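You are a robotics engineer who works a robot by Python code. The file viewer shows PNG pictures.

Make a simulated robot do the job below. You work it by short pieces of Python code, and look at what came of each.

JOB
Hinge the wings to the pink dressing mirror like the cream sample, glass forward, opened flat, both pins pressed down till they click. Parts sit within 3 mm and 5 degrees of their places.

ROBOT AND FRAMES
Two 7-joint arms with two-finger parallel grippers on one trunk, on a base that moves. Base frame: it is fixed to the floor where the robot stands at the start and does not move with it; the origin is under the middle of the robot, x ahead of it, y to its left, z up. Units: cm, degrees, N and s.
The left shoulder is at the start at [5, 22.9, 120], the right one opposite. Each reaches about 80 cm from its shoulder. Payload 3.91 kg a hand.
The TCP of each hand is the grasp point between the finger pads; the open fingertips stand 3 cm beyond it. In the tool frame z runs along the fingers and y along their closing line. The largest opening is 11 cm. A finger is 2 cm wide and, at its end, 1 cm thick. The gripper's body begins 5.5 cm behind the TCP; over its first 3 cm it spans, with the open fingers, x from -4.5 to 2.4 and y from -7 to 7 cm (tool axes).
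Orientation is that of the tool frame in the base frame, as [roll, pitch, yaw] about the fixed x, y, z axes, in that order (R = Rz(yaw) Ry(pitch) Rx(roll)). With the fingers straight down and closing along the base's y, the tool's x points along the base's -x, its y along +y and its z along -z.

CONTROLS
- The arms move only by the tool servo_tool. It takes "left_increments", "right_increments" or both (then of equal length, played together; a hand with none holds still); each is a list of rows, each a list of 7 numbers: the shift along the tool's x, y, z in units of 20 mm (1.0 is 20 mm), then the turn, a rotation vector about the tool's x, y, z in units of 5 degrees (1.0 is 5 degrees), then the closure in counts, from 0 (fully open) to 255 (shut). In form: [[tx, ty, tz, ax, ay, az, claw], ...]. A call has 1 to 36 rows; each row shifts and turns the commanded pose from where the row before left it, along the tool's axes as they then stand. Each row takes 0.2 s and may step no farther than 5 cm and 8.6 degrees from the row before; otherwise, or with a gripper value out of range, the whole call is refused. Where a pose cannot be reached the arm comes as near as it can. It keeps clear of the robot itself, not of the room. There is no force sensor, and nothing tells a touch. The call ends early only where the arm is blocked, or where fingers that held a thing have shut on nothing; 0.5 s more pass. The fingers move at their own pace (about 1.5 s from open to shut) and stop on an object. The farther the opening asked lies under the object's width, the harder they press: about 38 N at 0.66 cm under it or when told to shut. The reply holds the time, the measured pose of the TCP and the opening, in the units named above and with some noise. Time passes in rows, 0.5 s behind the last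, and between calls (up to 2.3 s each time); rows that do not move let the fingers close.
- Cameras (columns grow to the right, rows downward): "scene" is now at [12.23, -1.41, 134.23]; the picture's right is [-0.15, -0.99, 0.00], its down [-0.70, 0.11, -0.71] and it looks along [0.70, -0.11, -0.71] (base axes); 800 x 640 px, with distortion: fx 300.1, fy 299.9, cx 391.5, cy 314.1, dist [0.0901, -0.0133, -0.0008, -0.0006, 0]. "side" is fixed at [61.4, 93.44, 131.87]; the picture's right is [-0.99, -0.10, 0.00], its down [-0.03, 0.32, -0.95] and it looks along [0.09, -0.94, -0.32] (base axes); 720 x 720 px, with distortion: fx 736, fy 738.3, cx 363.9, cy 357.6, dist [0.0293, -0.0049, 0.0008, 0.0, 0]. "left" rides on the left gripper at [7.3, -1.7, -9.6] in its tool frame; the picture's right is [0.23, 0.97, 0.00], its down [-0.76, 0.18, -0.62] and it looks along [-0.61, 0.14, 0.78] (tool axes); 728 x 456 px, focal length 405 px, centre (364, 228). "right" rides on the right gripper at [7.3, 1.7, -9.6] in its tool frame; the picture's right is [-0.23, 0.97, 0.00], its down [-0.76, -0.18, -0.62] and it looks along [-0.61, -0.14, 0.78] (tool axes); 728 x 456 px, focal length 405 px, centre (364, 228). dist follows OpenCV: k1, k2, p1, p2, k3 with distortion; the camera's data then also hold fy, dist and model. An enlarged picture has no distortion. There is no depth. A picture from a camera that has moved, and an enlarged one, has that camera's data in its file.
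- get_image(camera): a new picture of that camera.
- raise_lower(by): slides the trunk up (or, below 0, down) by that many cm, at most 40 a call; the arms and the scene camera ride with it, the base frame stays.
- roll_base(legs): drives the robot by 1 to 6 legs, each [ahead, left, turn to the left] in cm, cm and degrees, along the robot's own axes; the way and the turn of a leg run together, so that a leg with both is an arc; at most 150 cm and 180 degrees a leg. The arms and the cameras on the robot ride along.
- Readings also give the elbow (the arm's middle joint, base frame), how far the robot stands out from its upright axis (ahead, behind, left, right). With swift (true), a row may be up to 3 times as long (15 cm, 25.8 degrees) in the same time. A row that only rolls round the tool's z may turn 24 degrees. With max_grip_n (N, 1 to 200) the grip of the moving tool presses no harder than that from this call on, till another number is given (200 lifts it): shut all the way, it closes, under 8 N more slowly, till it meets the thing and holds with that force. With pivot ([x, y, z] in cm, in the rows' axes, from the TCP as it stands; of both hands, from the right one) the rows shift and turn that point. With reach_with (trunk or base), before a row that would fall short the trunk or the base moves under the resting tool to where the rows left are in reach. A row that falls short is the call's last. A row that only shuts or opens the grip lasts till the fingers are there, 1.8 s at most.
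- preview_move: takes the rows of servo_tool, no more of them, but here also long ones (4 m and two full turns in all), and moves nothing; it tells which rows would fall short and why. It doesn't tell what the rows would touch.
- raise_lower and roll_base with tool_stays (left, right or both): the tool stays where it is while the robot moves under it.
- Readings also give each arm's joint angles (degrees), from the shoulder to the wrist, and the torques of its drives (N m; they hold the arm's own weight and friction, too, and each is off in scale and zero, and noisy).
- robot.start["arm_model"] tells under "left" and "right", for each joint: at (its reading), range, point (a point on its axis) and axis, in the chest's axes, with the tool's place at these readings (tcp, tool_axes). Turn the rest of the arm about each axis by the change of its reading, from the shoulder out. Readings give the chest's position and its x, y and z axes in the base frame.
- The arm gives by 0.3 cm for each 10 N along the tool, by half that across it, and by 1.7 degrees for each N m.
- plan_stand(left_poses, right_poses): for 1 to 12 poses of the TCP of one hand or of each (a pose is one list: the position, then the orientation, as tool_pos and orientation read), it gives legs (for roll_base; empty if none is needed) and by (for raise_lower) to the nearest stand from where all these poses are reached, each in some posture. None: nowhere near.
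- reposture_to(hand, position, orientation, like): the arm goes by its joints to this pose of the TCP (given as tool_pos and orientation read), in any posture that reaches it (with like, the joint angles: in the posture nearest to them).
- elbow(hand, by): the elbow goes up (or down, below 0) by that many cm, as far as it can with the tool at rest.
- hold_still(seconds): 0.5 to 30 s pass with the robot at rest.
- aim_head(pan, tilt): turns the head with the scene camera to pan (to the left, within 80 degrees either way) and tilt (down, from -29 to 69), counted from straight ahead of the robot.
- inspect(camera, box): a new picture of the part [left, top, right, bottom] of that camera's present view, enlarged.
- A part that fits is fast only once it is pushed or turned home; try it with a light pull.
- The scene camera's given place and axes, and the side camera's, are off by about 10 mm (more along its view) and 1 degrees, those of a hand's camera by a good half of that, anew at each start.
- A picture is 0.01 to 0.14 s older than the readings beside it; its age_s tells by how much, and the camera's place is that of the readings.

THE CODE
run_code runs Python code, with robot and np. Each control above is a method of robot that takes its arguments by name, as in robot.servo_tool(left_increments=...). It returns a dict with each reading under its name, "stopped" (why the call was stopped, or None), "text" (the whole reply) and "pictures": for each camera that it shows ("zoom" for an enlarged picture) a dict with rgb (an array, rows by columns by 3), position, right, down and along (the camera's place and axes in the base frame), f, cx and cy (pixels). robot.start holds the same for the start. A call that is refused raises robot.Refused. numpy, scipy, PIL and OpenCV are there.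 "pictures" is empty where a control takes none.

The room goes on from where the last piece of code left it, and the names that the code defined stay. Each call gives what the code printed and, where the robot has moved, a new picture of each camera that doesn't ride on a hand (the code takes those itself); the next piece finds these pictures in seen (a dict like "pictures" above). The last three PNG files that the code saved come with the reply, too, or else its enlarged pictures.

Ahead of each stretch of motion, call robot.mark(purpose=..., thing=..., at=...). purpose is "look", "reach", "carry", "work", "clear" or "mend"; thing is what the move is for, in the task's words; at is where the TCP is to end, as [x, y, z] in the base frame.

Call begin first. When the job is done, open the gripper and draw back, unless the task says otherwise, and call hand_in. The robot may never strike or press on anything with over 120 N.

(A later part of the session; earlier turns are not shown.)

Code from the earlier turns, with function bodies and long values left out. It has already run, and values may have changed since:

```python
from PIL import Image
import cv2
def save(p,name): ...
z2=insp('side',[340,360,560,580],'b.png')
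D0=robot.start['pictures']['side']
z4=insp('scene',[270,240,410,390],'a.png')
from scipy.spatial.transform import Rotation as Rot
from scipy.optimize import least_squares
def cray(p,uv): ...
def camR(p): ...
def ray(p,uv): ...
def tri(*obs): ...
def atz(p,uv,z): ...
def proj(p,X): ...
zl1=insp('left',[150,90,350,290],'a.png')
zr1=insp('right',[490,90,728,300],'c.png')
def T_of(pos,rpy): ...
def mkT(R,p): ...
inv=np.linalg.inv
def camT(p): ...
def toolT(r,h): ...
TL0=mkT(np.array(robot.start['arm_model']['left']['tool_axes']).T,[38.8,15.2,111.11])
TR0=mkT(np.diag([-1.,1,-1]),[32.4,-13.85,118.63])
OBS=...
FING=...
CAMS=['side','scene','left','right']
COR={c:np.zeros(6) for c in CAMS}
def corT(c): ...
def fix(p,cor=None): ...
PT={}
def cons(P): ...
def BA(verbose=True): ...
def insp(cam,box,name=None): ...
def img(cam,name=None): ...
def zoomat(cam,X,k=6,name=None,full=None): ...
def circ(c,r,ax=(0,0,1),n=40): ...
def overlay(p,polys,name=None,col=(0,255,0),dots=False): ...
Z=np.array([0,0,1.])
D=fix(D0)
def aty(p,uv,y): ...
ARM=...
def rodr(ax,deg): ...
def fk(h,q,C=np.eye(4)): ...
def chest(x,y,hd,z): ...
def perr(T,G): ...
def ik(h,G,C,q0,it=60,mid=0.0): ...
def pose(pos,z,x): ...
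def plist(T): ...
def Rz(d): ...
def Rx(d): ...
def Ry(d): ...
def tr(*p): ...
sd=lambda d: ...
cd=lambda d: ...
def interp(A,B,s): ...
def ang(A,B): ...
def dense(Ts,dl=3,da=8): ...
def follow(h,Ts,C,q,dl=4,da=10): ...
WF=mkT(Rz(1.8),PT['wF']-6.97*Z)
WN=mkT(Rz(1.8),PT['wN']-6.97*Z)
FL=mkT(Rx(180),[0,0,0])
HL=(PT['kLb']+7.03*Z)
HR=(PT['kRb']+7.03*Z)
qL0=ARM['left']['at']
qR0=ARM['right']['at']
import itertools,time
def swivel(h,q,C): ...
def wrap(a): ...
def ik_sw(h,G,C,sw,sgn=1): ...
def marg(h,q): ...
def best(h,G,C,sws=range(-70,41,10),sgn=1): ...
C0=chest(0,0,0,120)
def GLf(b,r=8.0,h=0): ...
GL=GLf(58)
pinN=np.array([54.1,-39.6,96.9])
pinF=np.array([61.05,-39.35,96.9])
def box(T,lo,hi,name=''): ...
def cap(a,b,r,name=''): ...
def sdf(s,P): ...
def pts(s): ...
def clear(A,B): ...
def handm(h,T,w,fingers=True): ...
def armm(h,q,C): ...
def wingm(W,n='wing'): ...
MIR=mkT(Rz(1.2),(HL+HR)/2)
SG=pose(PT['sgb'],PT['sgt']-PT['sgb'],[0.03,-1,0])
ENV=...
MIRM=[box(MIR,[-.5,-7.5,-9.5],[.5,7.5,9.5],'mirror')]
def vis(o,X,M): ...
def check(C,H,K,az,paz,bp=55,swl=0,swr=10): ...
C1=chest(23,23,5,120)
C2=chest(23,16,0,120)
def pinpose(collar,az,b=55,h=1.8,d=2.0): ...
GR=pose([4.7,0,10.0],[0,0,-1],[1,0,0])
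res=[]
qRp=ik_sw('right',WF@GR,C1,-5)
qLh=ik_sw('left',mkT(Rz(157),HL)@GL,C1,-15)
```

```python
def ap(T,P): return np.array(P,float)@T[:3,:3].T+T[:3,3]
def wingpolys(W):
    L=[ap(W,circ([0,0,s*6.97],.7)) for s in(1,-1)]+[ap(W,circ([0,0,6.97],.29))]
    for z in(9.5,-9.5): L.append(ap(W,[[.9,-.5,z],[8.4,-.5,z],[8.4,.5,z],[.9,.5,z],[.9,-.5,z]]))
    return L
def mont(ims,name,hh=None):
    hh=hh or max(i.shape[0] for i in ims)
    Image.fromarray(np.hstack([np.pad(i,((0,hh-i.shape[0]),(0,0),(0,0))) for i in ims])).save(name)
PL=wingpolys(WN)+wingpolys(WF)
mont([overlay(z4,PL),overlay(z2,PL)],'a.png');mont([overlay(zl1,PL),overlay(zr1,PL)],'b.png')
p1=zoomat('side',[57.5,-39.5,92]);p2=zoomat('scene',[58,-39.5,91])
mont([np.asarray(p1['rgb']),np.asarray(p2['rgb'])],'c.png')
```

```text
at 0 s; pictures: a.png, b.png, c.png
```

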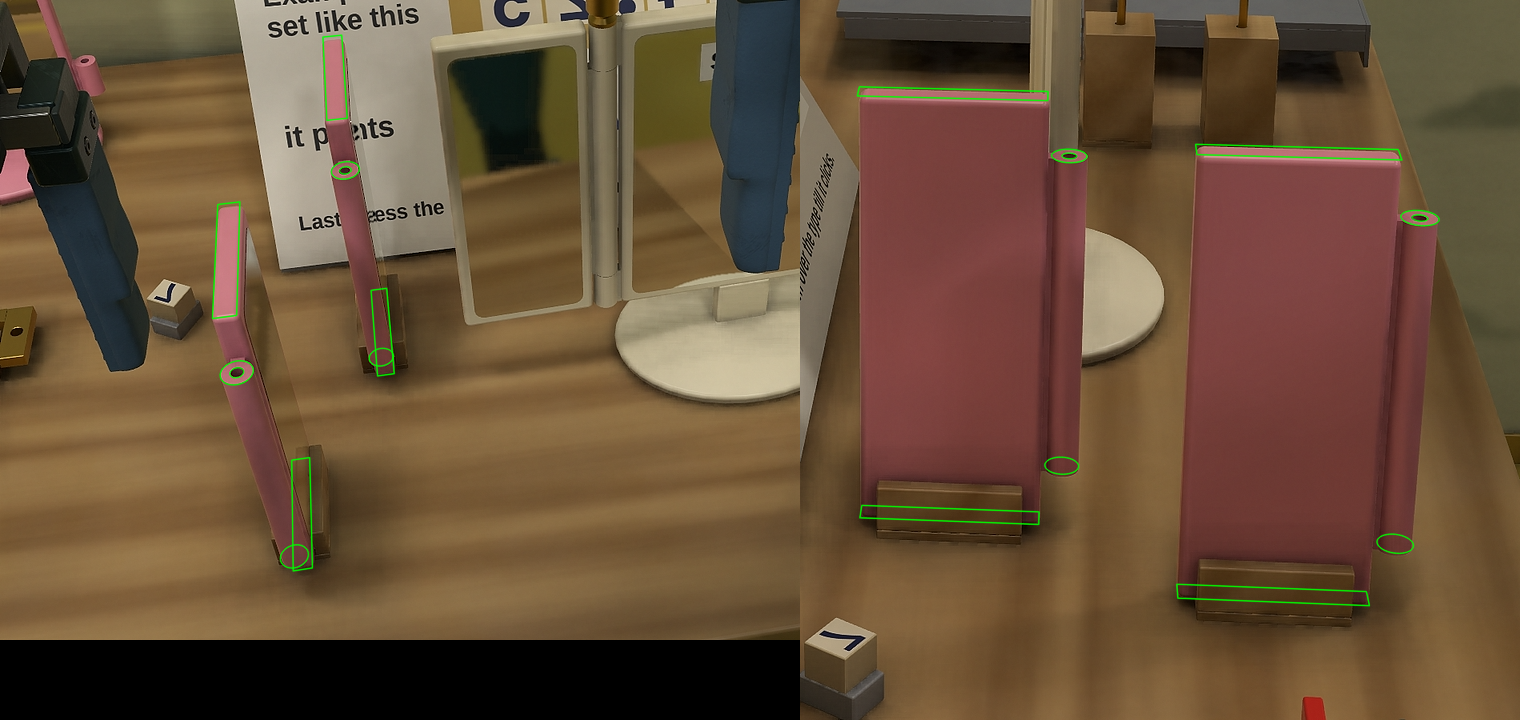

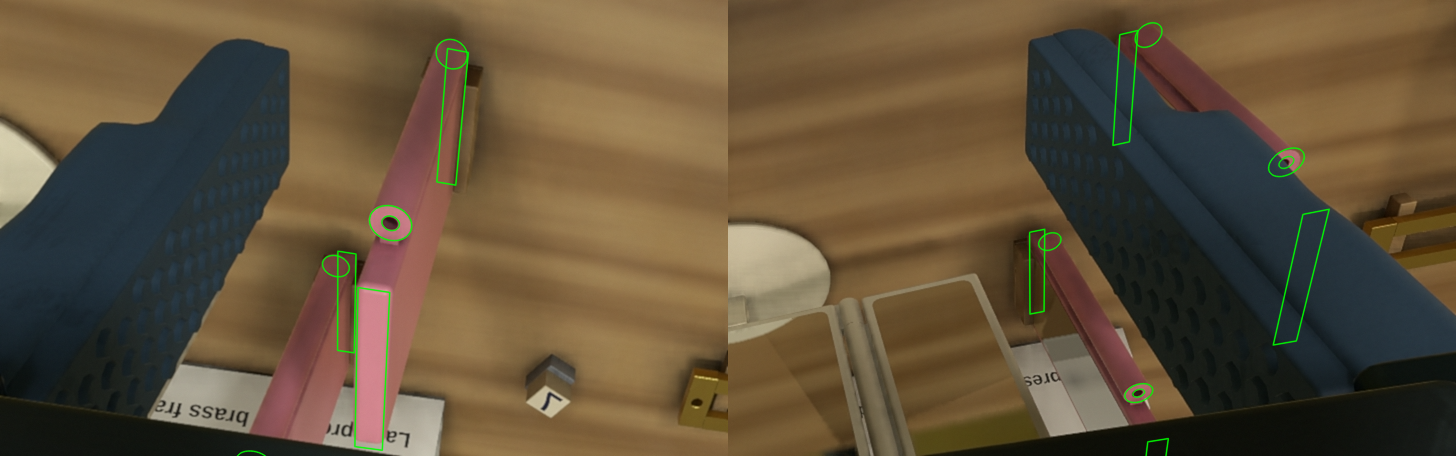

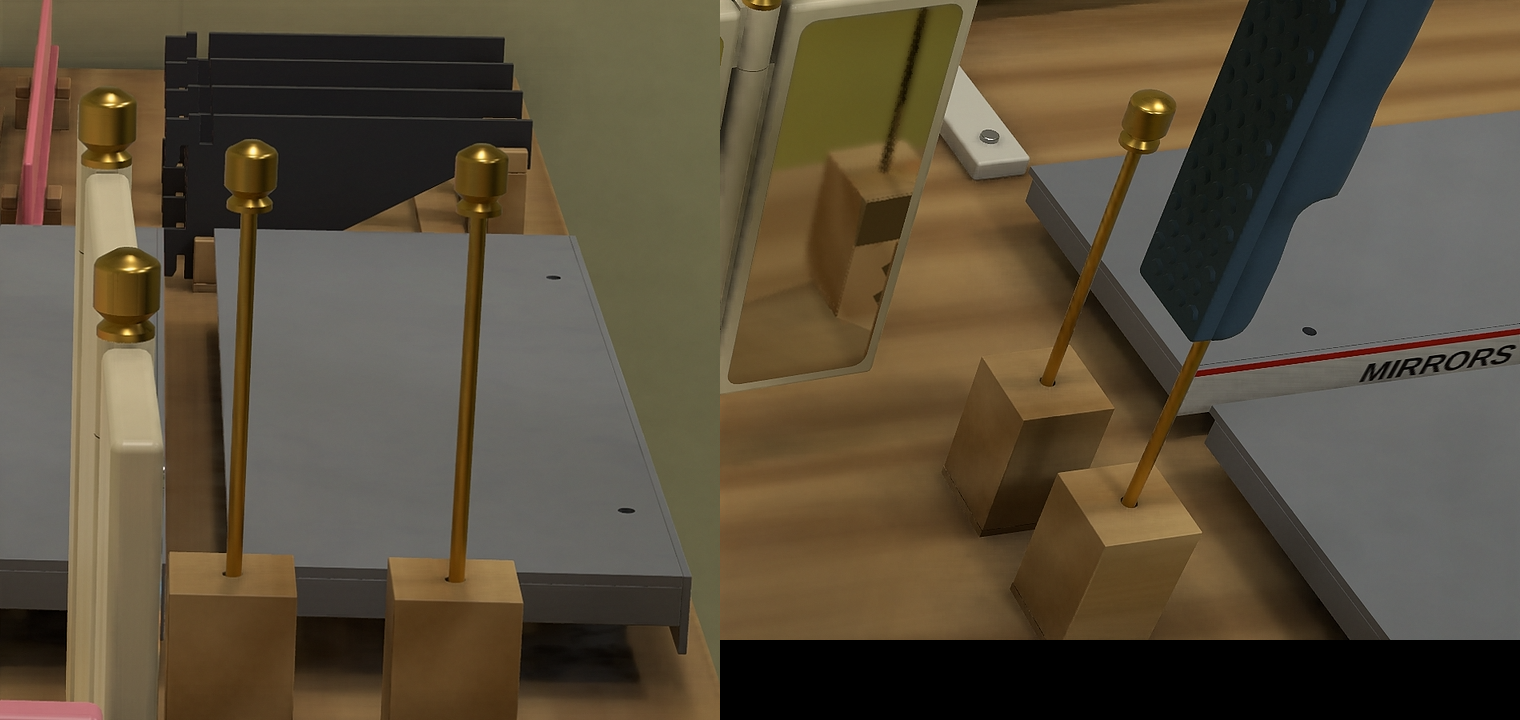

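```python
robot.mark(purpose='reach',thing='wings and pink dressing mirror',at=[56.4,12.0,118.6])
r=robot.roll_base(legs=[[17.5,16.5,3.7]]); LAST=r; print(r['text'])
```

```text
time: 2.4
left_tool_pos: [54.69, 34.92, 111.12]
left_orientation: [-180.0, 0.1, -176.2]
left_gripper_width: 11.02
left_joint angles: [111.2, 43.8, -95.4, 115.2, -72.2, 92.0, -109.0]
left_joint torques: [11.79, -1.55, 5.36, -1.69, -0.12, 0.02, 0.01]
left_elbow: [41.24, 61.82, 128.54]
right_tool_pos: [50.27, 5.46, 118.67]
right_orientation: [180.0, 0.0, -176.3]
right_gripper_width: 11.0
right_joint angles: [98.9, 38.7, -62.9, 120.3, -65.8, 113.7, -91.6]
right_joint torques: [10.56, 0.7, 4.22, -2.97, 0.12, -0.09, 0.01]
right_elbow: [49.48, -21.64, 124.86]
trunk travel left (down, up): [-42.0, 8.3]
robot x, y, heading: [17.18, 16.85, 3.7]
stands out: [43.3, 29.5, 49.0, 47.8]
chest position: [17.12, 17.15, 120.04]
chest axes: [[0.9979, 0.0655, -0.0001], [-0.0655, 0.9979, -0.0003], [0.0001, 0.0003, 1.0]]
head pan, tilt: [-8.6, 45.0]
at 2 s; pictures: scene, side
```

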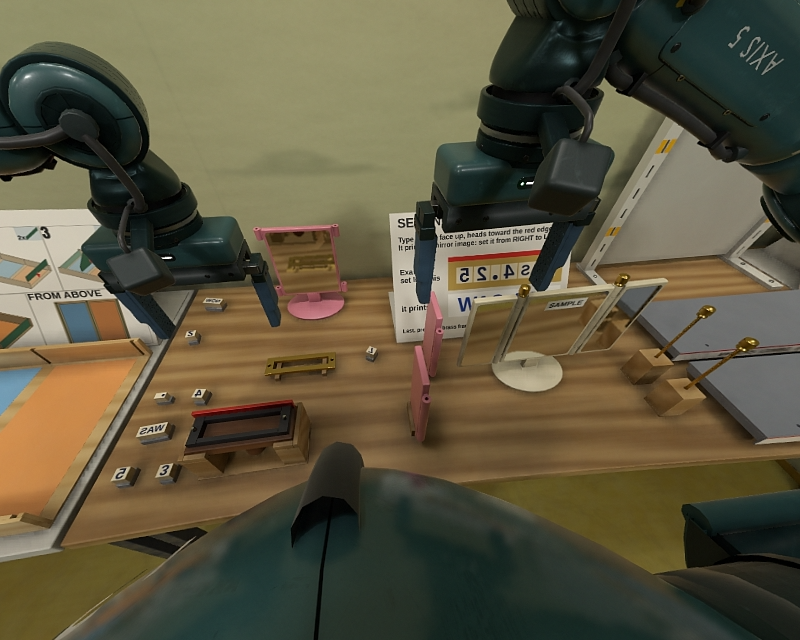

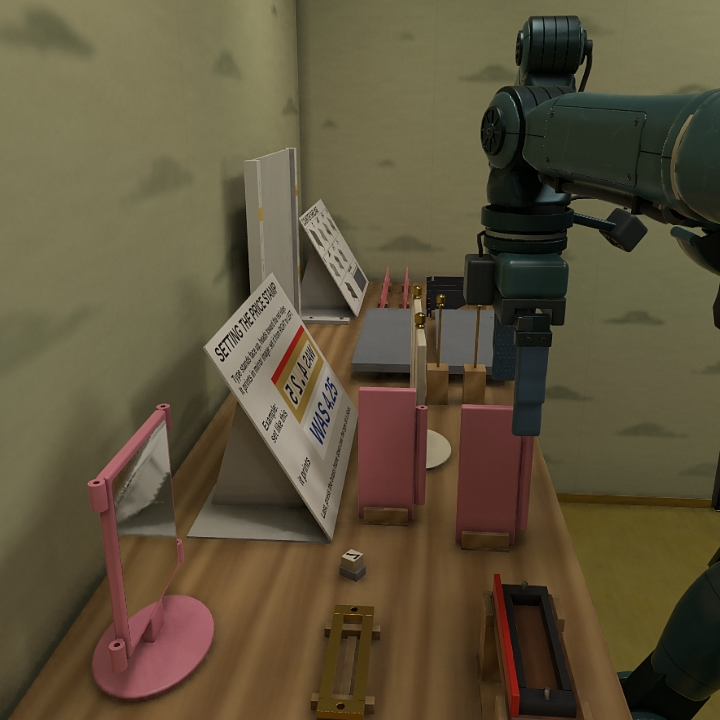

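```python
S1=img('scene')
m1=zoomat('scene',(HL+HR)/2,6,full=S1);m2=zoomat('scene',[57.5,-39.5,92],5,full=S1);m3=zoomat('scene',[58,7,92],4,full=S1);m4=zoomat('scene',[60,36,85],4,full=S1)
mont([np.asarray(m1['rgb']),np.asarray(m2['rgb'])],'a.png');mont([np.asarray(m3['rgb']),np.asarray(m4['rgb'])],'b.png')
L1=img('left');R1=img('right');mont([np.asarray(L1['rgb']),np.asarray(R1['rgb'])],'c.png')
for p,ns in ((m1,['kLt','kRt','kLb','kRb']),(m2,['pF','pN']),(m3,['wN','wF']),(m4,['bA','bB','sA','sB'])):
    for n in ns: print(n,proj(fix(p),PT[n]))
```

```text
kLt [107.09 117.28]
kRt [573.47  92.29]
kLb [228.22 466.53]
kRb [623.38 439.64]
pF [222.94 353.05]
pN [353.36 504.02]
wN [386.87 462.6 ]
wF [440.58 189.11]
bA [620.51 209.2 ]
bB [371.56 232.24]
sA [436.1  434.69]
sB [ 86.37 472.69]
at 2 s; pictures: a.png, b.png, c.png
```

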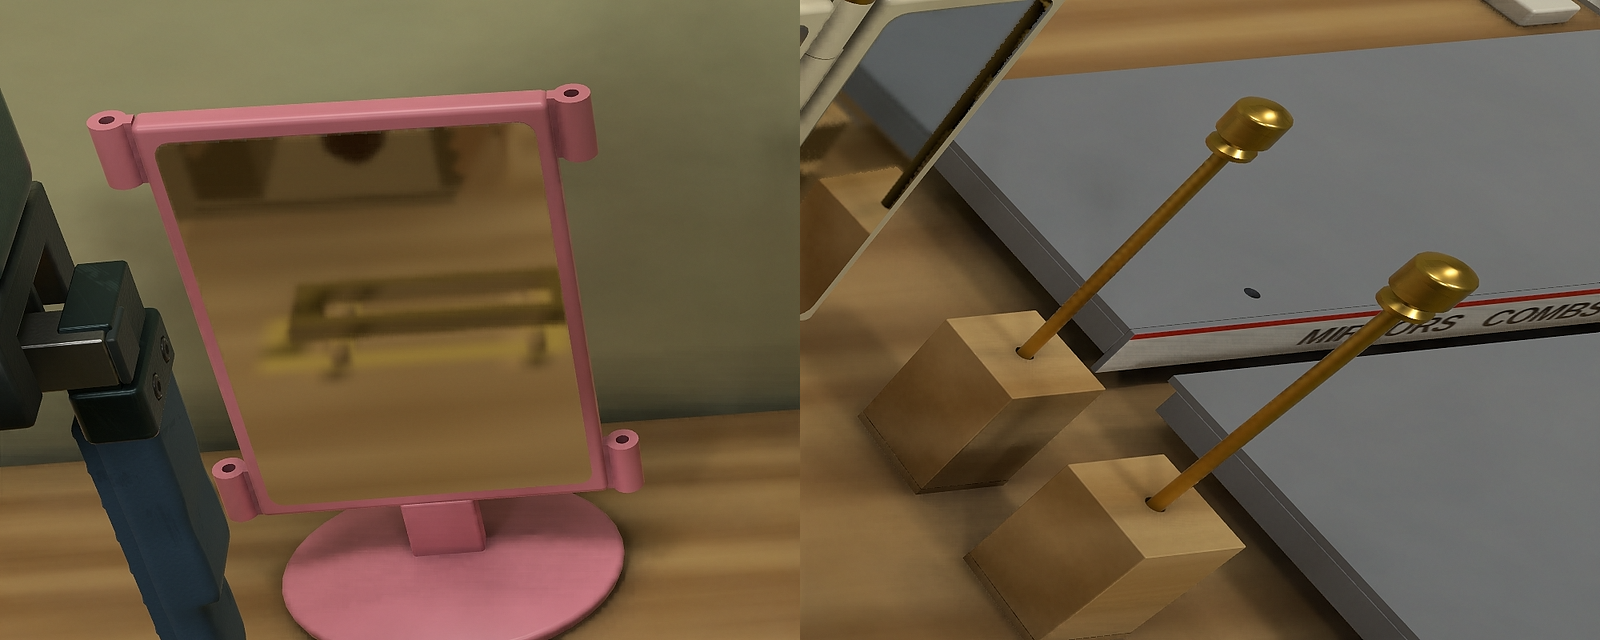

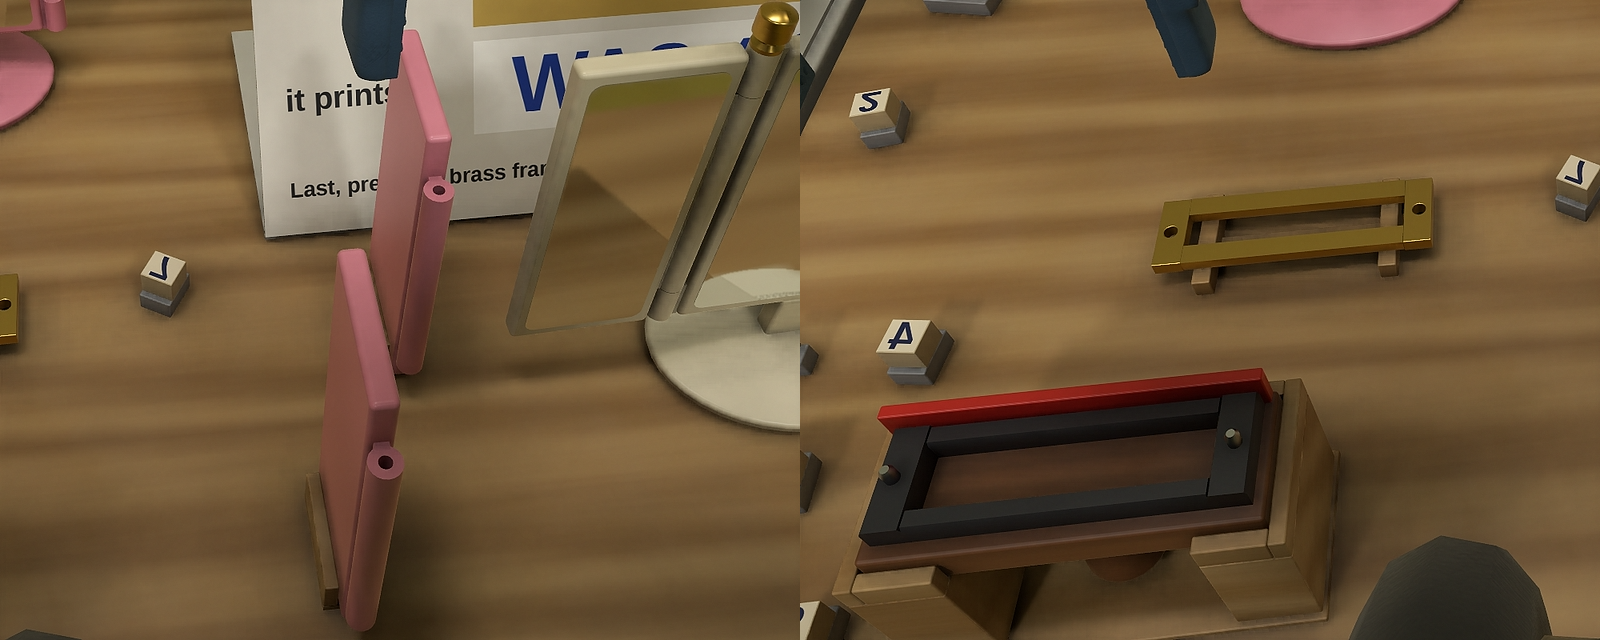

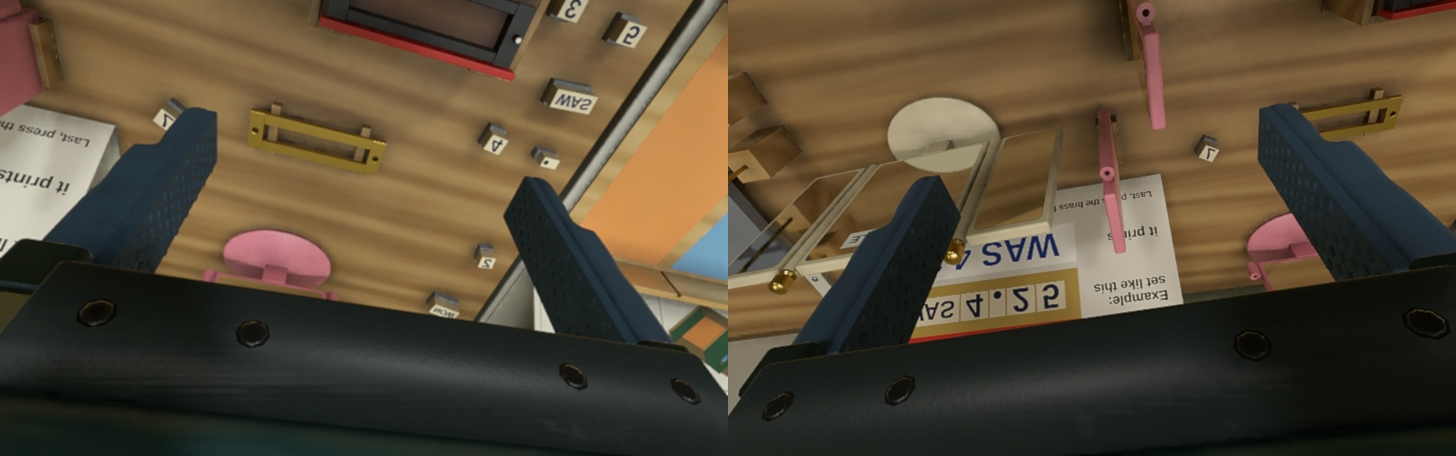

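```python
def hole(p,X,rad=0.3,uv=None):
    q=fix(p); u0=np.array(uv if uv is not None else proj(q,X)); s=p['f']/((np.array(X)-q['position'])@q['along']); R=int(max(5,s*rad*1.9))
    g=np.asarray(p['rgb']).astype(np.float32)[...,0]; k=4
    for it in range(2):
        pa=cv2.resize(cv2.getRectSubPix(g,(2*R+1,2*R+1),(float(u0[0]),float(u0[1]))),None,fx=k,fy=k,interpolation=cv2.INTER_CUBIC)
        c=(pa.shape[0]-1)/2
        ring=np.array([proj(q,x) for x in circ(X,rad*1.55)])-proj(q,X); disc=ring*0.35
        sm=lambda d:pa[np.clip((c+d[:,1]*k).astype(int),0,pa.shape[0]-1),np.clip((c+d[:,0]*k).astype(int),0,pa.shape[0]-1)]
        hi=np.percentile(sm(ring),60);lo=np.percentile(sm(disc),60)
        n,lab,st,cen=cv2.connectedComponentsWithStats((pa<lo+(hi-lo)*0.6).astype('uint8'))
        cand=[i for i in range(1,n) if st[i,4]>0.1*(s*rad*k)**2]
        if not cand: return None
        i=min(cand,key=lambda i:np.linalg.norm(cen[i]-c)); u0=u0+(cen[i]-c)/k
    return tuple(u0)
def addobs(p,n,rad=.3):
    uv=hole(p,PT[n],rad); d=np.array(uv)-proj(fix(p),PT[n]); print(n,p['cam'],np.array(uv),d); OBS[n].append((p,uv))
for p,ns in ((m1,['kLt','kRt','kLb','kRb']),(m3,['wN','wF']),(m4,['bA','bB'])):
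    for n in ns: addobs(p,n)
OBS['pF'].append((m2,(225,353)));OBS['pN'].append((m2,(355,504)));OBS['sgb'].append((m3,(265,238)))
for n in ('wN','wF','kRb','bB'): addobs(zoomat('right',PT[n],4,full=R1),n)
for n in ('bA','bB'): addobs(zoomat('left',PT[n],4,full=L1),n)
for n in ('kLt','kRt','kLb','kRb','wF'):
    OBS[n]=[o for o in OBS[n] if o[0]['cam']!='side']; pz=zoomat('side',PT[n],6,full=D0); 
    if n=='kRb': save(pz,'a.png'); pkRb=pz; print(proj(fix(pz),PT[n]))
    else: addobs(pz,n)
def goto_base(x,y,hd):
    bx,by,_=LAST['chest position']; h=LAST['robot x, y, heading'][2]
    d=Rz(-(h+hd)/2)@np.array([x-bx,y-by,0]); return [[float(d[0]),float(d[1]),float(hd-h)]]
legs=goto_base(24,23,5);print(legs)
LAST=robot.roll_base(legs=legs);print(LAST['text'])
```

```text
kLt scene [106.19 119.68] [-0.9  2.4]
kRt scene [570.79  92.62] [-2.68  0.33]
kLb scene [228.31 467.66] [0.09 1.13]
kRb scene [621.68 438.87] [-1.7  -0.77]
wN scene [385.19 461.91] [-1.67 -0.68]
wF scene [438.52 189.78] [-2.07  0.67]
bA scene [618.53 208.85] [-1.98 -0.35]
bB scene [370.26 231.66] [-1.3  -0.58]
wN right [363.01  51.2 ] [-0.65  6.6 ]
wF right [364.59 227.87] [-0.01  0.9 ]
kRb right [367.93 229.27] [ 4.21 -0.03]
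bB right [475.49 235.15] [-3.91  5.86]
bA left [364.88 236.14] [0.09 6.25]
bB left [360.61 235.31] [-1.73  5.4 ]
kLt side [360.22 362.85] [1.59 0.39]
kRt side [353.49 361.13] [-5.01  0.48]
kLb side [357.7  365.55] [-0.46  2.53]
[358.08 358.18]
wF side [361.49 361.53] [1.22 1.  ]
[[7.303897041342618, 5.311307561181762, 1.2999999999999998]]
time: 3.8
left_tool_pos: [61.29, 41.7, 111.11]
left_orientation: [179.9, 0.0, -174.9]
left_gripper_width: 11.02
left_joint angles: [111.2, 43.8, -95.4, 115.2, -72.2, 92.0, -109.0]
left_joint torques: [12.27, -1.07, 5.52, -1.83, -0.17, -0.08, -0.02]
left_elbow: [47.56, 68.13, 128.54]
right_tool_pos: [57.35, 12.06, 118.68]
right_orientation: [-180.0, 0.0, -175.0]
right_gripper_width: 11.0
right_joint angles: [98.9, 38.7, -62.9, 120.3, -65.8, 113.7, -91.6]
right_joint torques: [10.57, 0.57, 3.71, -2.87, 0.18, -0.03, 0.0]
right_elbow: [57.1, -15.15, 125.03]
trunk travel left (down, up): [-42.0, 8.3]
robot x, y, heading: [23.95, 22.91, 4.7]
stands out: [43.3, 29.5, 49.0, 47.8]
chest position: [23.81, 23.03, 119.95]
chest axes: [[0.9961, 0.0879, -0.0003], [-0.0879, 0.9961, -0.0004], [0.0002, 0.0004, 1.0]]
head pan, tilt: [-8.6, 45.0]
at 4 s; pictures: scene, side, a.png
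```

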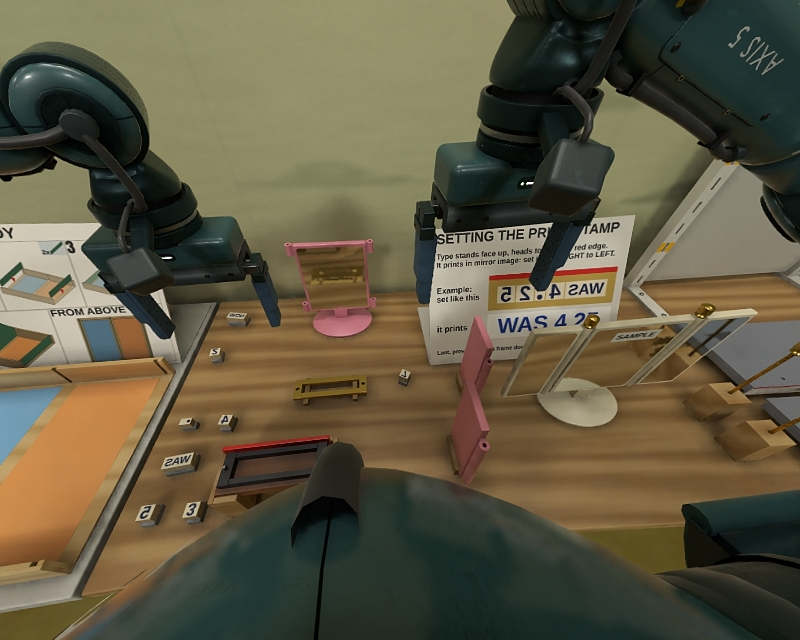

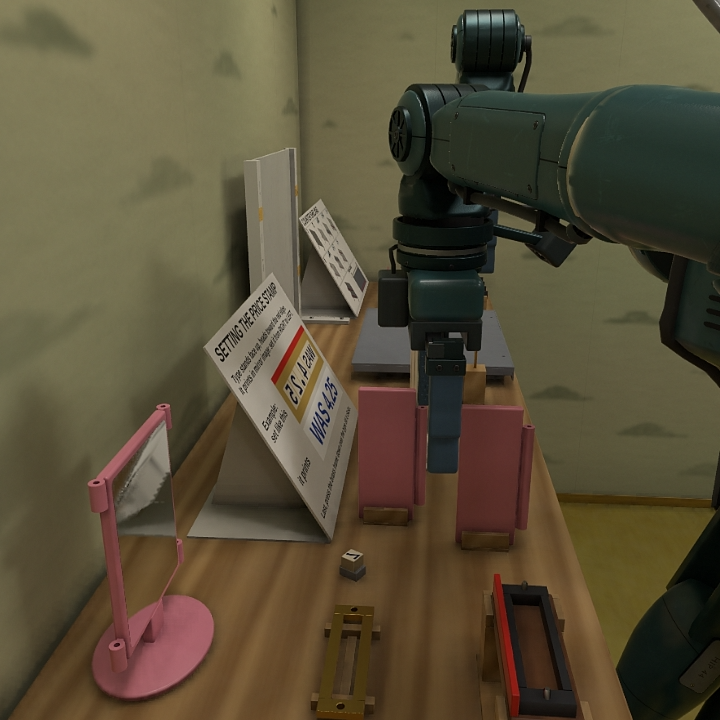

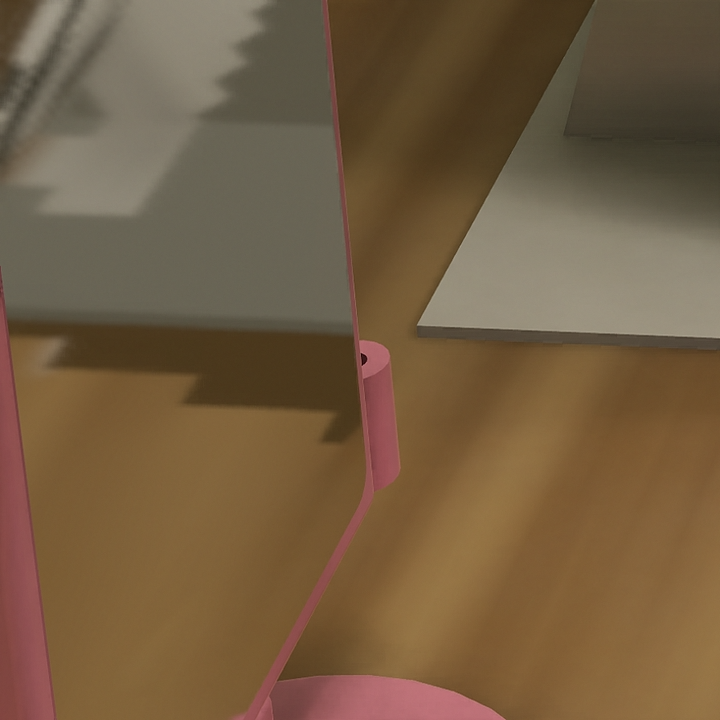

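```python
OBS['kRb'].append((pkRb,(353.8,360.3)))
S2=img('scene')
m1=zoomat('scene',(HL+HR)/2,6,full=S2);m3=zoomat('scene',[58,7,92],4,full=S2);m4=zoomat('scene',[69,33,80],6,full=S2)
for p,ns in ((m1,['kLt','kRt','kLb','kRb']),(m3,['wN','wF']),(m4,['bA','bB'])):
    for n in ns: addobs(p,n)
L1=img('left');R1=img('right');mont([np.asarray(L1['rgb']),np.asarray(R1['rgb'])],'c.png')
for n in ('wF',): addobs(zoomat('right',PT[n],4,full=R1),n)
for n in ('bA','bB','kLb','kRb'): addobs(zoomat('left',PT[n],4,full=L1),n)
VC={}
def vkey(p): return (p['cam'],)+tuple(np.round(p['position'],2))
def fix(p):
    T=camT(p)@corT(VC.get(vkey(p),np.zeros(6)))@corT(COR[p['cam']]); q=dict(p)
    q['position']=T[:3,3];q['right'],q['down'],q['along']=T[:3,0],T[:3,1],T[:3,2];return q
def BA(verbose=True):
    names=list(OBS)
    for n in names:
        if n not in PT: PT[n]=tri(*[(fix(p),uv) for p,uv in OBS[n]])[0]
    views=sorted({vkey(p) for n in names for p,_ in OBS[n] if p['cam']!='side'}|{vkey(p) for F in FING for p,_ in F[4] if p['cam']!='side'})
    nc=6*len(CAMS); npt=3*len(names)
    x0=np.concatenate([COR[c] for c in CAMS]+[[1.,0,3.]]+[PT[n] for n in names]+[VC.get(v,np.zeros(6)) for v in views])
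    mk=lambda p,uv:(p['cam'],camT(p),cray(p,uv)[:2],p['f'],vkey(p),1.5 if float(uv[0]).is_integer() else 0.7)
    pre={n:[mk(*o) for o in OBS[n]] for n in names}; pf=[[mk(*o) for o in F[4]] for F in FING]
    def res(x,show=False):
        cor={c:corT(x[6*i:6*i+6]) for i,c in enumerate(CAMS)}; fw,fo,fz=x[nc:nc+3]
        P={n:x[nc+3+3*i:nc+6+3*i] for i,n in enumerate(names)}; r=[]
        xv=x[nc+3+npt:].reshape(-1,6); vc={v:corT(xv[i]) for i,v in enumerate(views)}
        def e(o,X):
            T=o[1]@vc.get(o[4],np.eye(4))@cor[o[0]]; c=T[:3,:3].T@(X-T[:3,3]); return (c[:2]/c[2]-o[2])*c[2], np.hypot(o[5]*c[2]/o[3],0.012*o[5])
        for n in names:
            for o in pre[n]:
                d,s=e(o,P[n]); r+=list(d/s)
                if show and np.abs(d/s).max()>2: print(n,o[0],d)
        for F,os in zip(FING,pf):
            X=(F[0]@[F[2]*fw,F[3]*(F[1]+fo),fz,1])[:3]
            for o in os:
                d,s=e(o,X); s=np.hypot(s,0.06); r+=list(d/s)
                if show and np.abs(d/s).max()>2: print('F',F[2:4],o[0],d)
        for i,c in enumerate(CAMS):
            k=0.55 if c in('left','right') else 1
            r+=list(x[6*i:6*i+6]/(k*np.array([.6,.6,1.5,.6,.6,.6])))
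        r+=[(fw-1)/.07,fo/.1,(fz-3)/.15]+cons(P)+list((xv/np.array([.06,.06,.06,.05,.05,.05])).ravel())
        return np.array(r)
    s=least_squares(res,x0,loss='soft_l1',f_scale=2,max_nfev=25); x=s.x; res(x,verbose)
    for i,c in enumerate(CAMS): COR[c]=x[6*i:6*i+6]
    for i,n in enumerate(names): PT[n]=x[nc+3+3*i:nc+6+3*i]
    for i,v in enumerate(views): VC[v]=x[nc+3+npt+6*i:][:6]
    if verbose:
        print('cost',s.cost,len(s.fun)-len(x),'finger',x[nc:nc+3])
        for c in CAMS: print(c,COR[c])
        for n in names: print(n,PT[n])
        for v in views: print(v[0],np.array(v[1:]),VC[v])
BA()
```

```text
kLt scene [115.17 118.13] [-0.79  2.5 ]
kRt scene [600.02  93.68] [-2.53  0.24]
kLb scene [213.95 466.41] [0.25 1.28]
kRb scene [621.08 440.95] [-1.41 -0.75]
wN scene [420.7  504.88] [-1.81 -0.52]
wF scene [444.39 172.29] [-1.78  1.21]
bA scene [582.73 303.66] [-2.53 -0.08]
bB scene [192.33 334.75] [-1.76 -0.3 ]
wF right [373.66 227.01] [ 8.05 -1.11]
bA left [373.91 189.21] [9.07 9.48]
bB left [367.22 237.11] [4.95 7.95]
kLb left [366.26 229.76] [3.3  3.06]
kRb left [363.78 228.79] [0.65 1.08]
kRb right [-0.14  0.06]
kRb left [0.06 0.06]
cost 50.637151798693914 135 finger [0.96 0.07 3.01]
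side [ 0.02  0.12 -0.38  0.1  -0.22  0.07]
scene [ 0.12 -0.19 -2.58 -0.48  0.07  0.17]
left [-0.24 -0.05 -0.19 -0.32  0.01  0.07]
right [-0.16  0.01  0.05 -0.22  0.03 -0.17]
wN [49.88  9.37 94.85]
wF [63.07  4.66 94.83]
bA [69.67 26.63 79.75]
bB [69.29 40.25 79.75]
sA [52.31 32.   88.58]
sB [51.92 45.74 88.6 ]
kRt [ 90.2   23.76 101.78]
kRb [90.18 23.76 85.2 ]
kLt [ 89.79  40.52 101.76]
kLb [89.8  40.53 85.19]
pF [ 61.16 -39.45  84.97]
pN [ 54.16 -39.6   84.96]
sh [ 47.53 -54.76  82.41]
sgb [74.25 11.26 78.37]
sgt [ 89.24  11.63 104.47]
left [ 31.57  13.42 120.77] [-0.01  0.03  0.   -0.03 -0.02  0.03]
left [ 47.75  32.62 120.83] [ 0.05 -0.01  0.01  0.01  0.03  0.01]
left [ 54.22  39.26 120.73] [-0.04 -0.01 -0.02  0.02 -0.01 -0.04]
right [ 25.21 -12.18 128.24] [ 0.01 -0.02  0.05 -0.01  0.02 -0.01]
right [ 42.96   6.7  128.33] [ 0.04 -0.01 -0.05  0.01  0.01  0.01]
right [ 50.08  13.23 128.31] [-0.06  0.03 -0.   -0.01 -0.02 -0.01]
scene [ 12.23  -1.41 134.23] [-0.01  0.01  0.02 -0.02  0.02 -0.02]
scene [ 29.3   16.54 134.23] [ 0.02  0.   -0.02 -0.   -0.    0.01]
scene [ 36.2   22.71 134.23] [-0.   -0.01 -0.01  0.02 -0.02  0.01]
at 4 s; pictures: c.png
```

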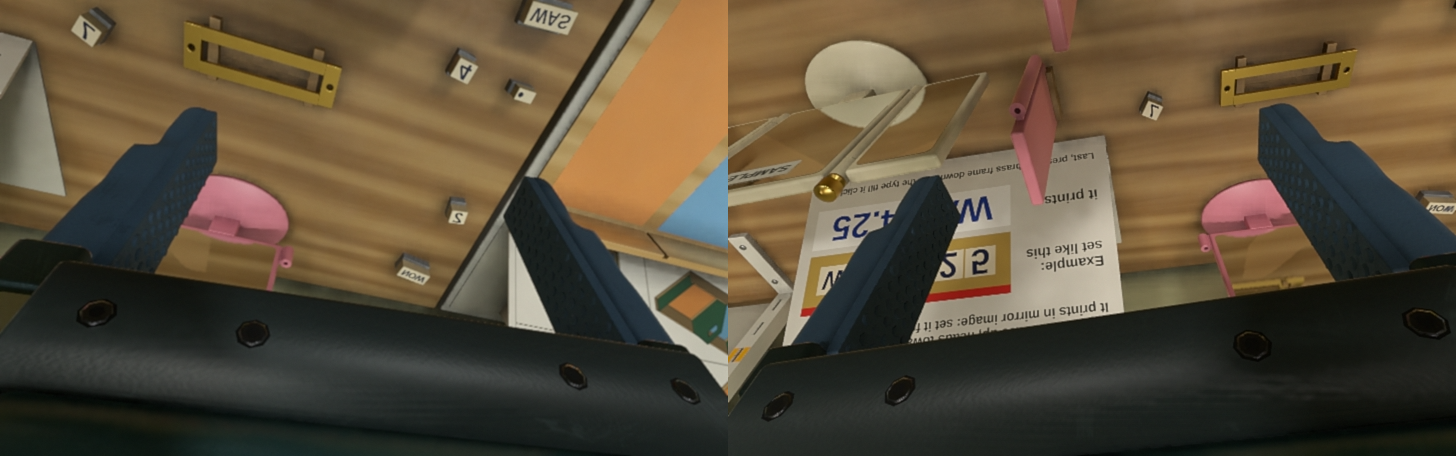

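```python
from scipy.ndimage import gaussian_filter1d
WF=mkT(Rz(1.6),PT['wF']-6.97*Z); WN=mkT(Rz(1.6),PT['wN']-6.97*Z)
HL=(PT['kLb']+7.04*Z); HR=(PT['kRb']+7.04*Z); MIR=mkT(Rz(1.35),(HL+HR)/2); MIRM=[box(MIR,[-.5,-7.5,-9.5],[.5,7.5,9.5],'mirror')]
CMD={h:toolT(LAST,h) for h in('left','right')}; CLAW={'left':0,'right':0}
CMD['left'][:3,:3]=Rz(5.03)@TL0[:3,:3];CMD['right'][:3,:3]=Rz(5.03)@TR0[:3,:3]
def CH(): return mkT(Rot.from_matrix(np.array(LAST['chest axes']).T).as_matrix(),LAST['chest position'])
def cnt(w): return float(np.clip(255*(1-w/11.0),0,255))
def path(Ts,v=3.0,wv=7.5,blend=1.0,ramp=2.0):
    """smooth rows through waypoints; v cm/row, wv deg/row"""
    L=np.r_[0,np.cumsum([max(np.linalg.norm(A[:3,3]-B[:3,3])/v,ang(A,B)/wv,1e-6) for A,B in zip(Ts[:-1],Ts[1:])])]
    def at(s):
        s=np.clip(s,0,L[-1]);i=min(np.searchsorted(L,s,side='right')-1,len(Ts)-2);return interp(Ts[i],Ts[i+1],(s-L[i])/(L[i+1]-L[i]))
    n=int(np.ceil(L[-1]+ramp*min(1,L[-1]/2)));k=np.arange(n)+.5;sp=np.minimum(1,np.minimum(k,n-k)/max(ramp,1e-3));S_=np.cumsum(sp)/sp.sum()*L[-1];out=[]
    for s in S_:
        b=min(blend,s,L[-1]-s);G=[at(s+d) for d in np.linspace(-b,b,9)]
        out.append(mkT(Rot.from_matrix([g[:3,:3] for g in G]).mean().as_matrix(),np.mean([g[:3,3] for g in G],0)))
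    return out
def rows_of(h,Ps,claw=None):
    cl=CLAW[h] if claw is None else claw; cl=list(cl) if np.ndim(cl) else [cl]; cl=cl+[cl[-1]]*(len(Ps)-len(cl)); A=CMD[h];rows=[]
    for B,c in zip(Ps,cl):
        d=inv(A)@B;rows.append([float(x) for x in np.r_[d[:3,3]/2,np.degrees(Rot.from_matrix(d[:3,:3]).as_rotvec())/5,round(c)]]);A=B
    return rows
def show(hs=('left','right')):
    for h in hs:
        M=toolT(LAST,h);print(h,'pos',M[:3,3],'meas-cmd',M[:3,3]-CMD[h][:3,3],np.degrees(Rot.from_matrix(M[:3,:3]@CMD[h][:3,:3].T).as_rotvec()),'w',LAST[h+'_gripper_width'],'\n   q',LAST[h+'_joint angles'],'sw %.0f'%swivel(h,LAST[h+'_joint angles'],CH()),'tau',LAST[h+'_joint torques'])
    print('t',LAST['time'],'stopped',LAST['stopped'],'chest',LAST['chest position'])
def run(left=None,right=None,cl=None,cr=None,preview=False,quiet=False,**kw):
    global LAST
    P={h:p for h,p in(('left',left),('right',right)) if p is not None};n=max(len(p) for p in P.values())
    P={h:p+[p[-1]]*(n-len(p)) for h,p in P.items()};R={h:rows_of(h,P[h],cl if h=='left' else cr) for h in P}
    if preview:
        r=robot.preview_move(**{h+'_increments':R[h] for h in P});print(n,'rows:',r['text']);return r
    LAST=robot.servo_tool(**{h+'_increments':R[h] for h in P},**kw)
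    for h in P: CMD[h]=P[h][-1];CLAW[h]=R[h][-1][6]
    if LAST['stopped']: print(LAST['text'])
    if not quiet: show(tuple(P))
    return LAST
Gp=WF@GR; pre=tr(0,0,7)@Gp; A=CMD['right']
mid=mkT(Rz(-91.7)@A[:3,:3],(A[:3,3]+pre[:3,3])/2+[1.5,-1,2])
P=path([A,mid,pre],wv=8.0,blend=6)
print(min(clear(handm('right',T,w),ENV+wingm(WN)+wingm(WF)) for T,w in zip(P,np.r_[np.linspace(11,3.6,12),[3.6]*30])))
r=run(right=P,cr=cnt(3.6),preview=True);print({k:v for k,v in r.items() if k!='text'})
```

```text
(3.4, 'right tip', 'sample')
25 rows: every row is in reach
{'stopped': None, 'every row is in reach': '', 'pictures': {}}
at 4 s; pictures: scene, side
```

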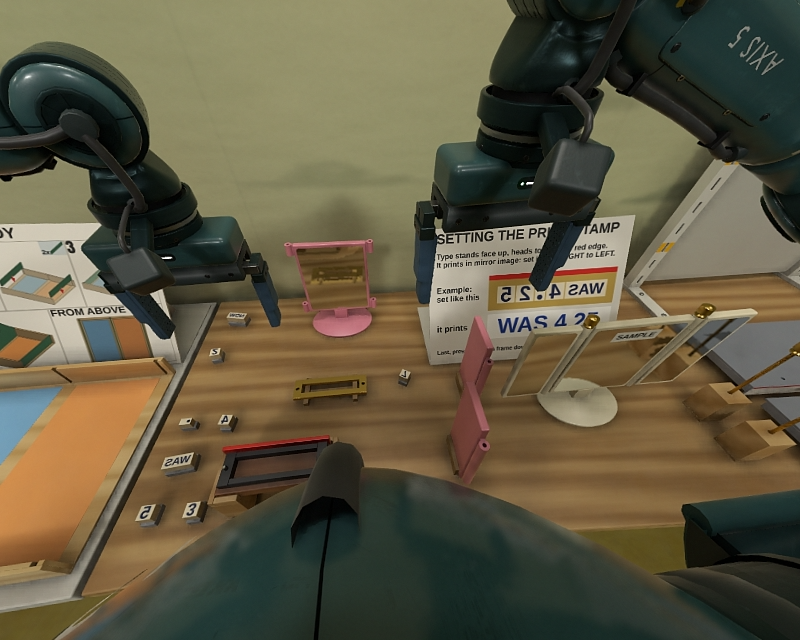

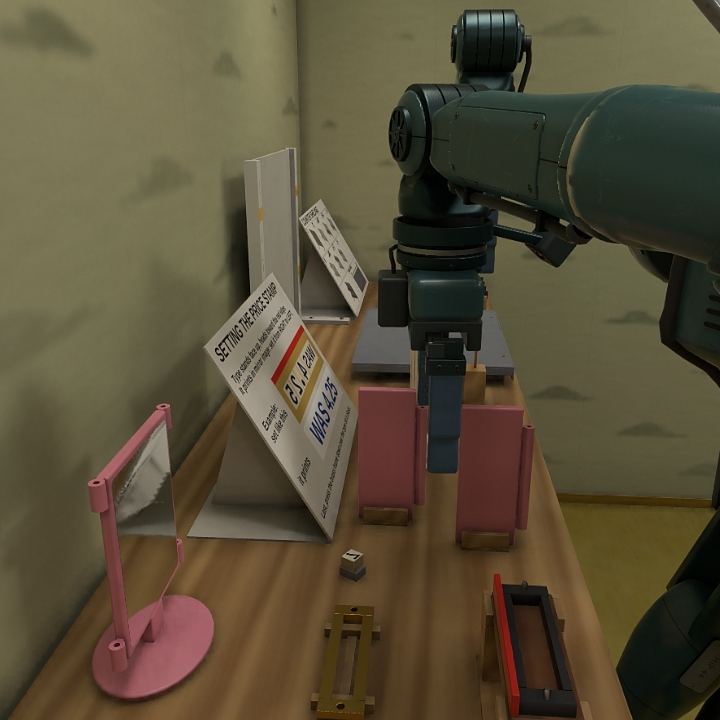

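```python
C1=CH()
Wh=mkT(Rz(80)@Ry(-55)@Rz(5),(70,30,105))
ql=ik_sw('left',Wh@FL@GL,C1,0);qr=ik_sw('right',Wh@GR,C1,-10);print(ql,qr)
ML=handm('left',Wh@FL@GL,3.6)+armm('left',ql,C1);MR=handm('right',Wh@GR,3.6)+armm('right',qr,C1)
print(clear(ML,MR),clear(ML+MR+wingm(Wh),ENV+MIRM+wingm(WN)))
head=fix(S2)['position']
for s in(1,-1): X=ap(Wh,[0,0,7*s]);print(X,vis(head,X,ML+MR),vis(D['position'],X,ML+MR))
seqR=[mid,pre,Gp,tr(0,0,5)@Gp,Wh@GR,Wh@GR@tr(0,0,-5),pinpose([62,-15,112],25),pinpose(pinN+[0,0,7],-20),pinpose(pinN,-20),pinpose(pinN+[0,0,9],-20),pinpose([56,-15,120],10),pinpose([72,15,123],35),pinpose(PT['kLt']+20*Z,45),pinpose(PT['kLt'],45)]
run(right=seqR,preview=True)
UL=mkT(Rz(157),HL)
seqL=[Wh@FL@GL@tr(0,0,-7),Wh@FL@GL,interp(Wh@FL@GL,UL@tr(4,0,1)@GL,.5),UL@tr(4,0,1)@GL,UL@GL]
run(left=seqL,preview=True);
```

```text
[ 88.66  47.23 -89.92  91.73 -27.44  58.54 -80.65] [ 85.35  45.65 -73.85 113.97 -80.26  48.44 -13.92]
(4.6, 'left tip', 'right tip') (11.8, 'right fore', 'samplepin')
[ 69.    24.35 109.02] (1.0, 'right finger') (-4.8, 'left fore')
[ 71.    35.65 100.98] (3.3, 'left tip') (0.7, 'left fore')
14 rows: every row is in reach
5 rows: every row is in reach
at 4 s; pictures: scene, side
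```

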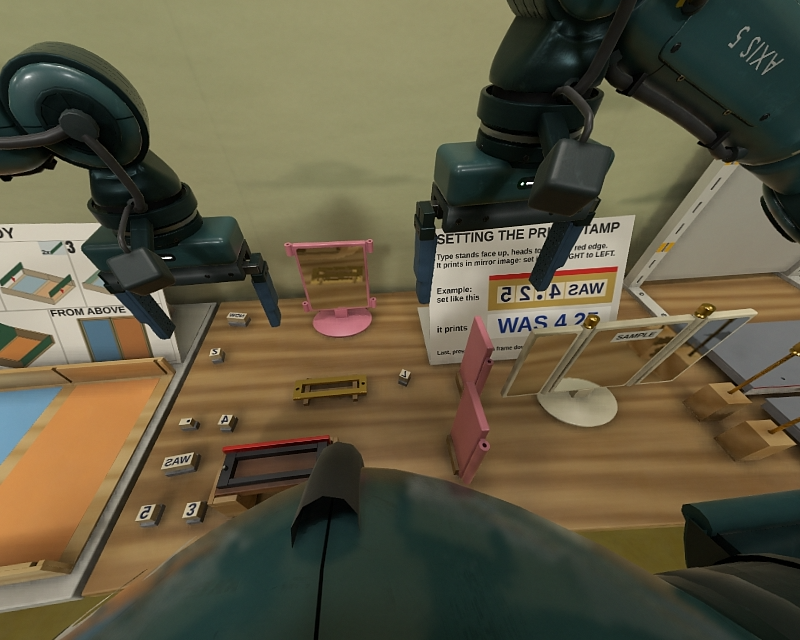

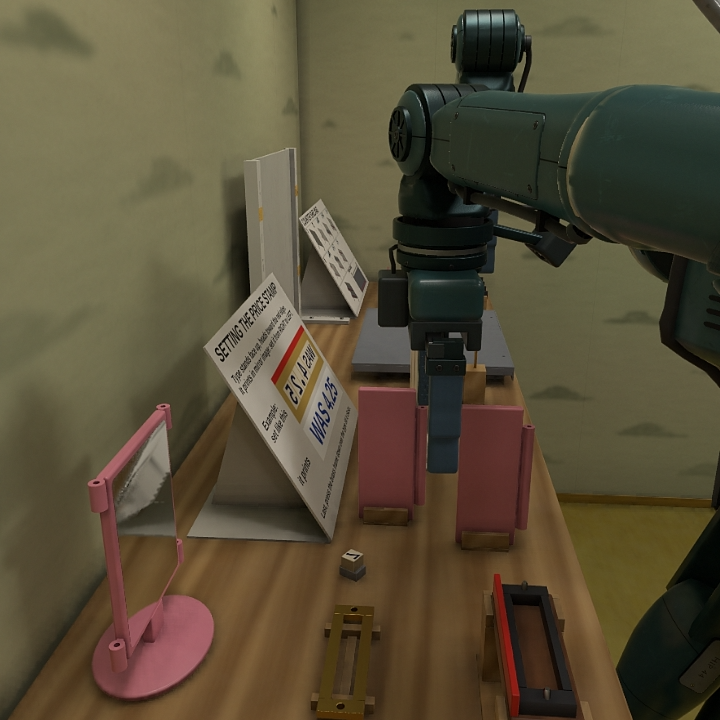

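```python
def mark(p,t,T): robot.mark(purpose=p,thing=t,at=[round(float(x),1) for x in T[:3,3]])
mark('reach','far wing',Gp)
run(right=P,cr=cnt(3.6))
R1=img('right');S=img('scene')
def fingerpolys(T,w): return [ap(T,[[-1,s*w/2,0],[-1,s*w/2,3],[1,s*w/2,3],[1,s*w/2,0]]) for s in(1,-1)]
PL=wingpolys(WF)+fingerpolys(toolT(LAST,'right'),LAST['right_gripper_width'])
mont([overlay(R1,PL+fingerpolys(Gp,1.0)),overlay(zoomat('scene',pre[:3,3]-5*Z,4,full=S),PL)],'a.png')
```

```text
right pos [ 67.79   4.9  104.88] meas-cmd [0.03 0.11 0.02] [ 0.   0.  -0.2] w 3.55 
   q [102.9, 53.1, -98.4, 112.2, -82.1, 88.9, 62.0] sw 5 tau [11.22, -0.84, 4.98, -1.21, 0.05, -0.08, 0.01]
t 9.1 stopped None chest [24.0, 23.04, 119.89]
at 9 s; pictures: scene, side, a.png
```

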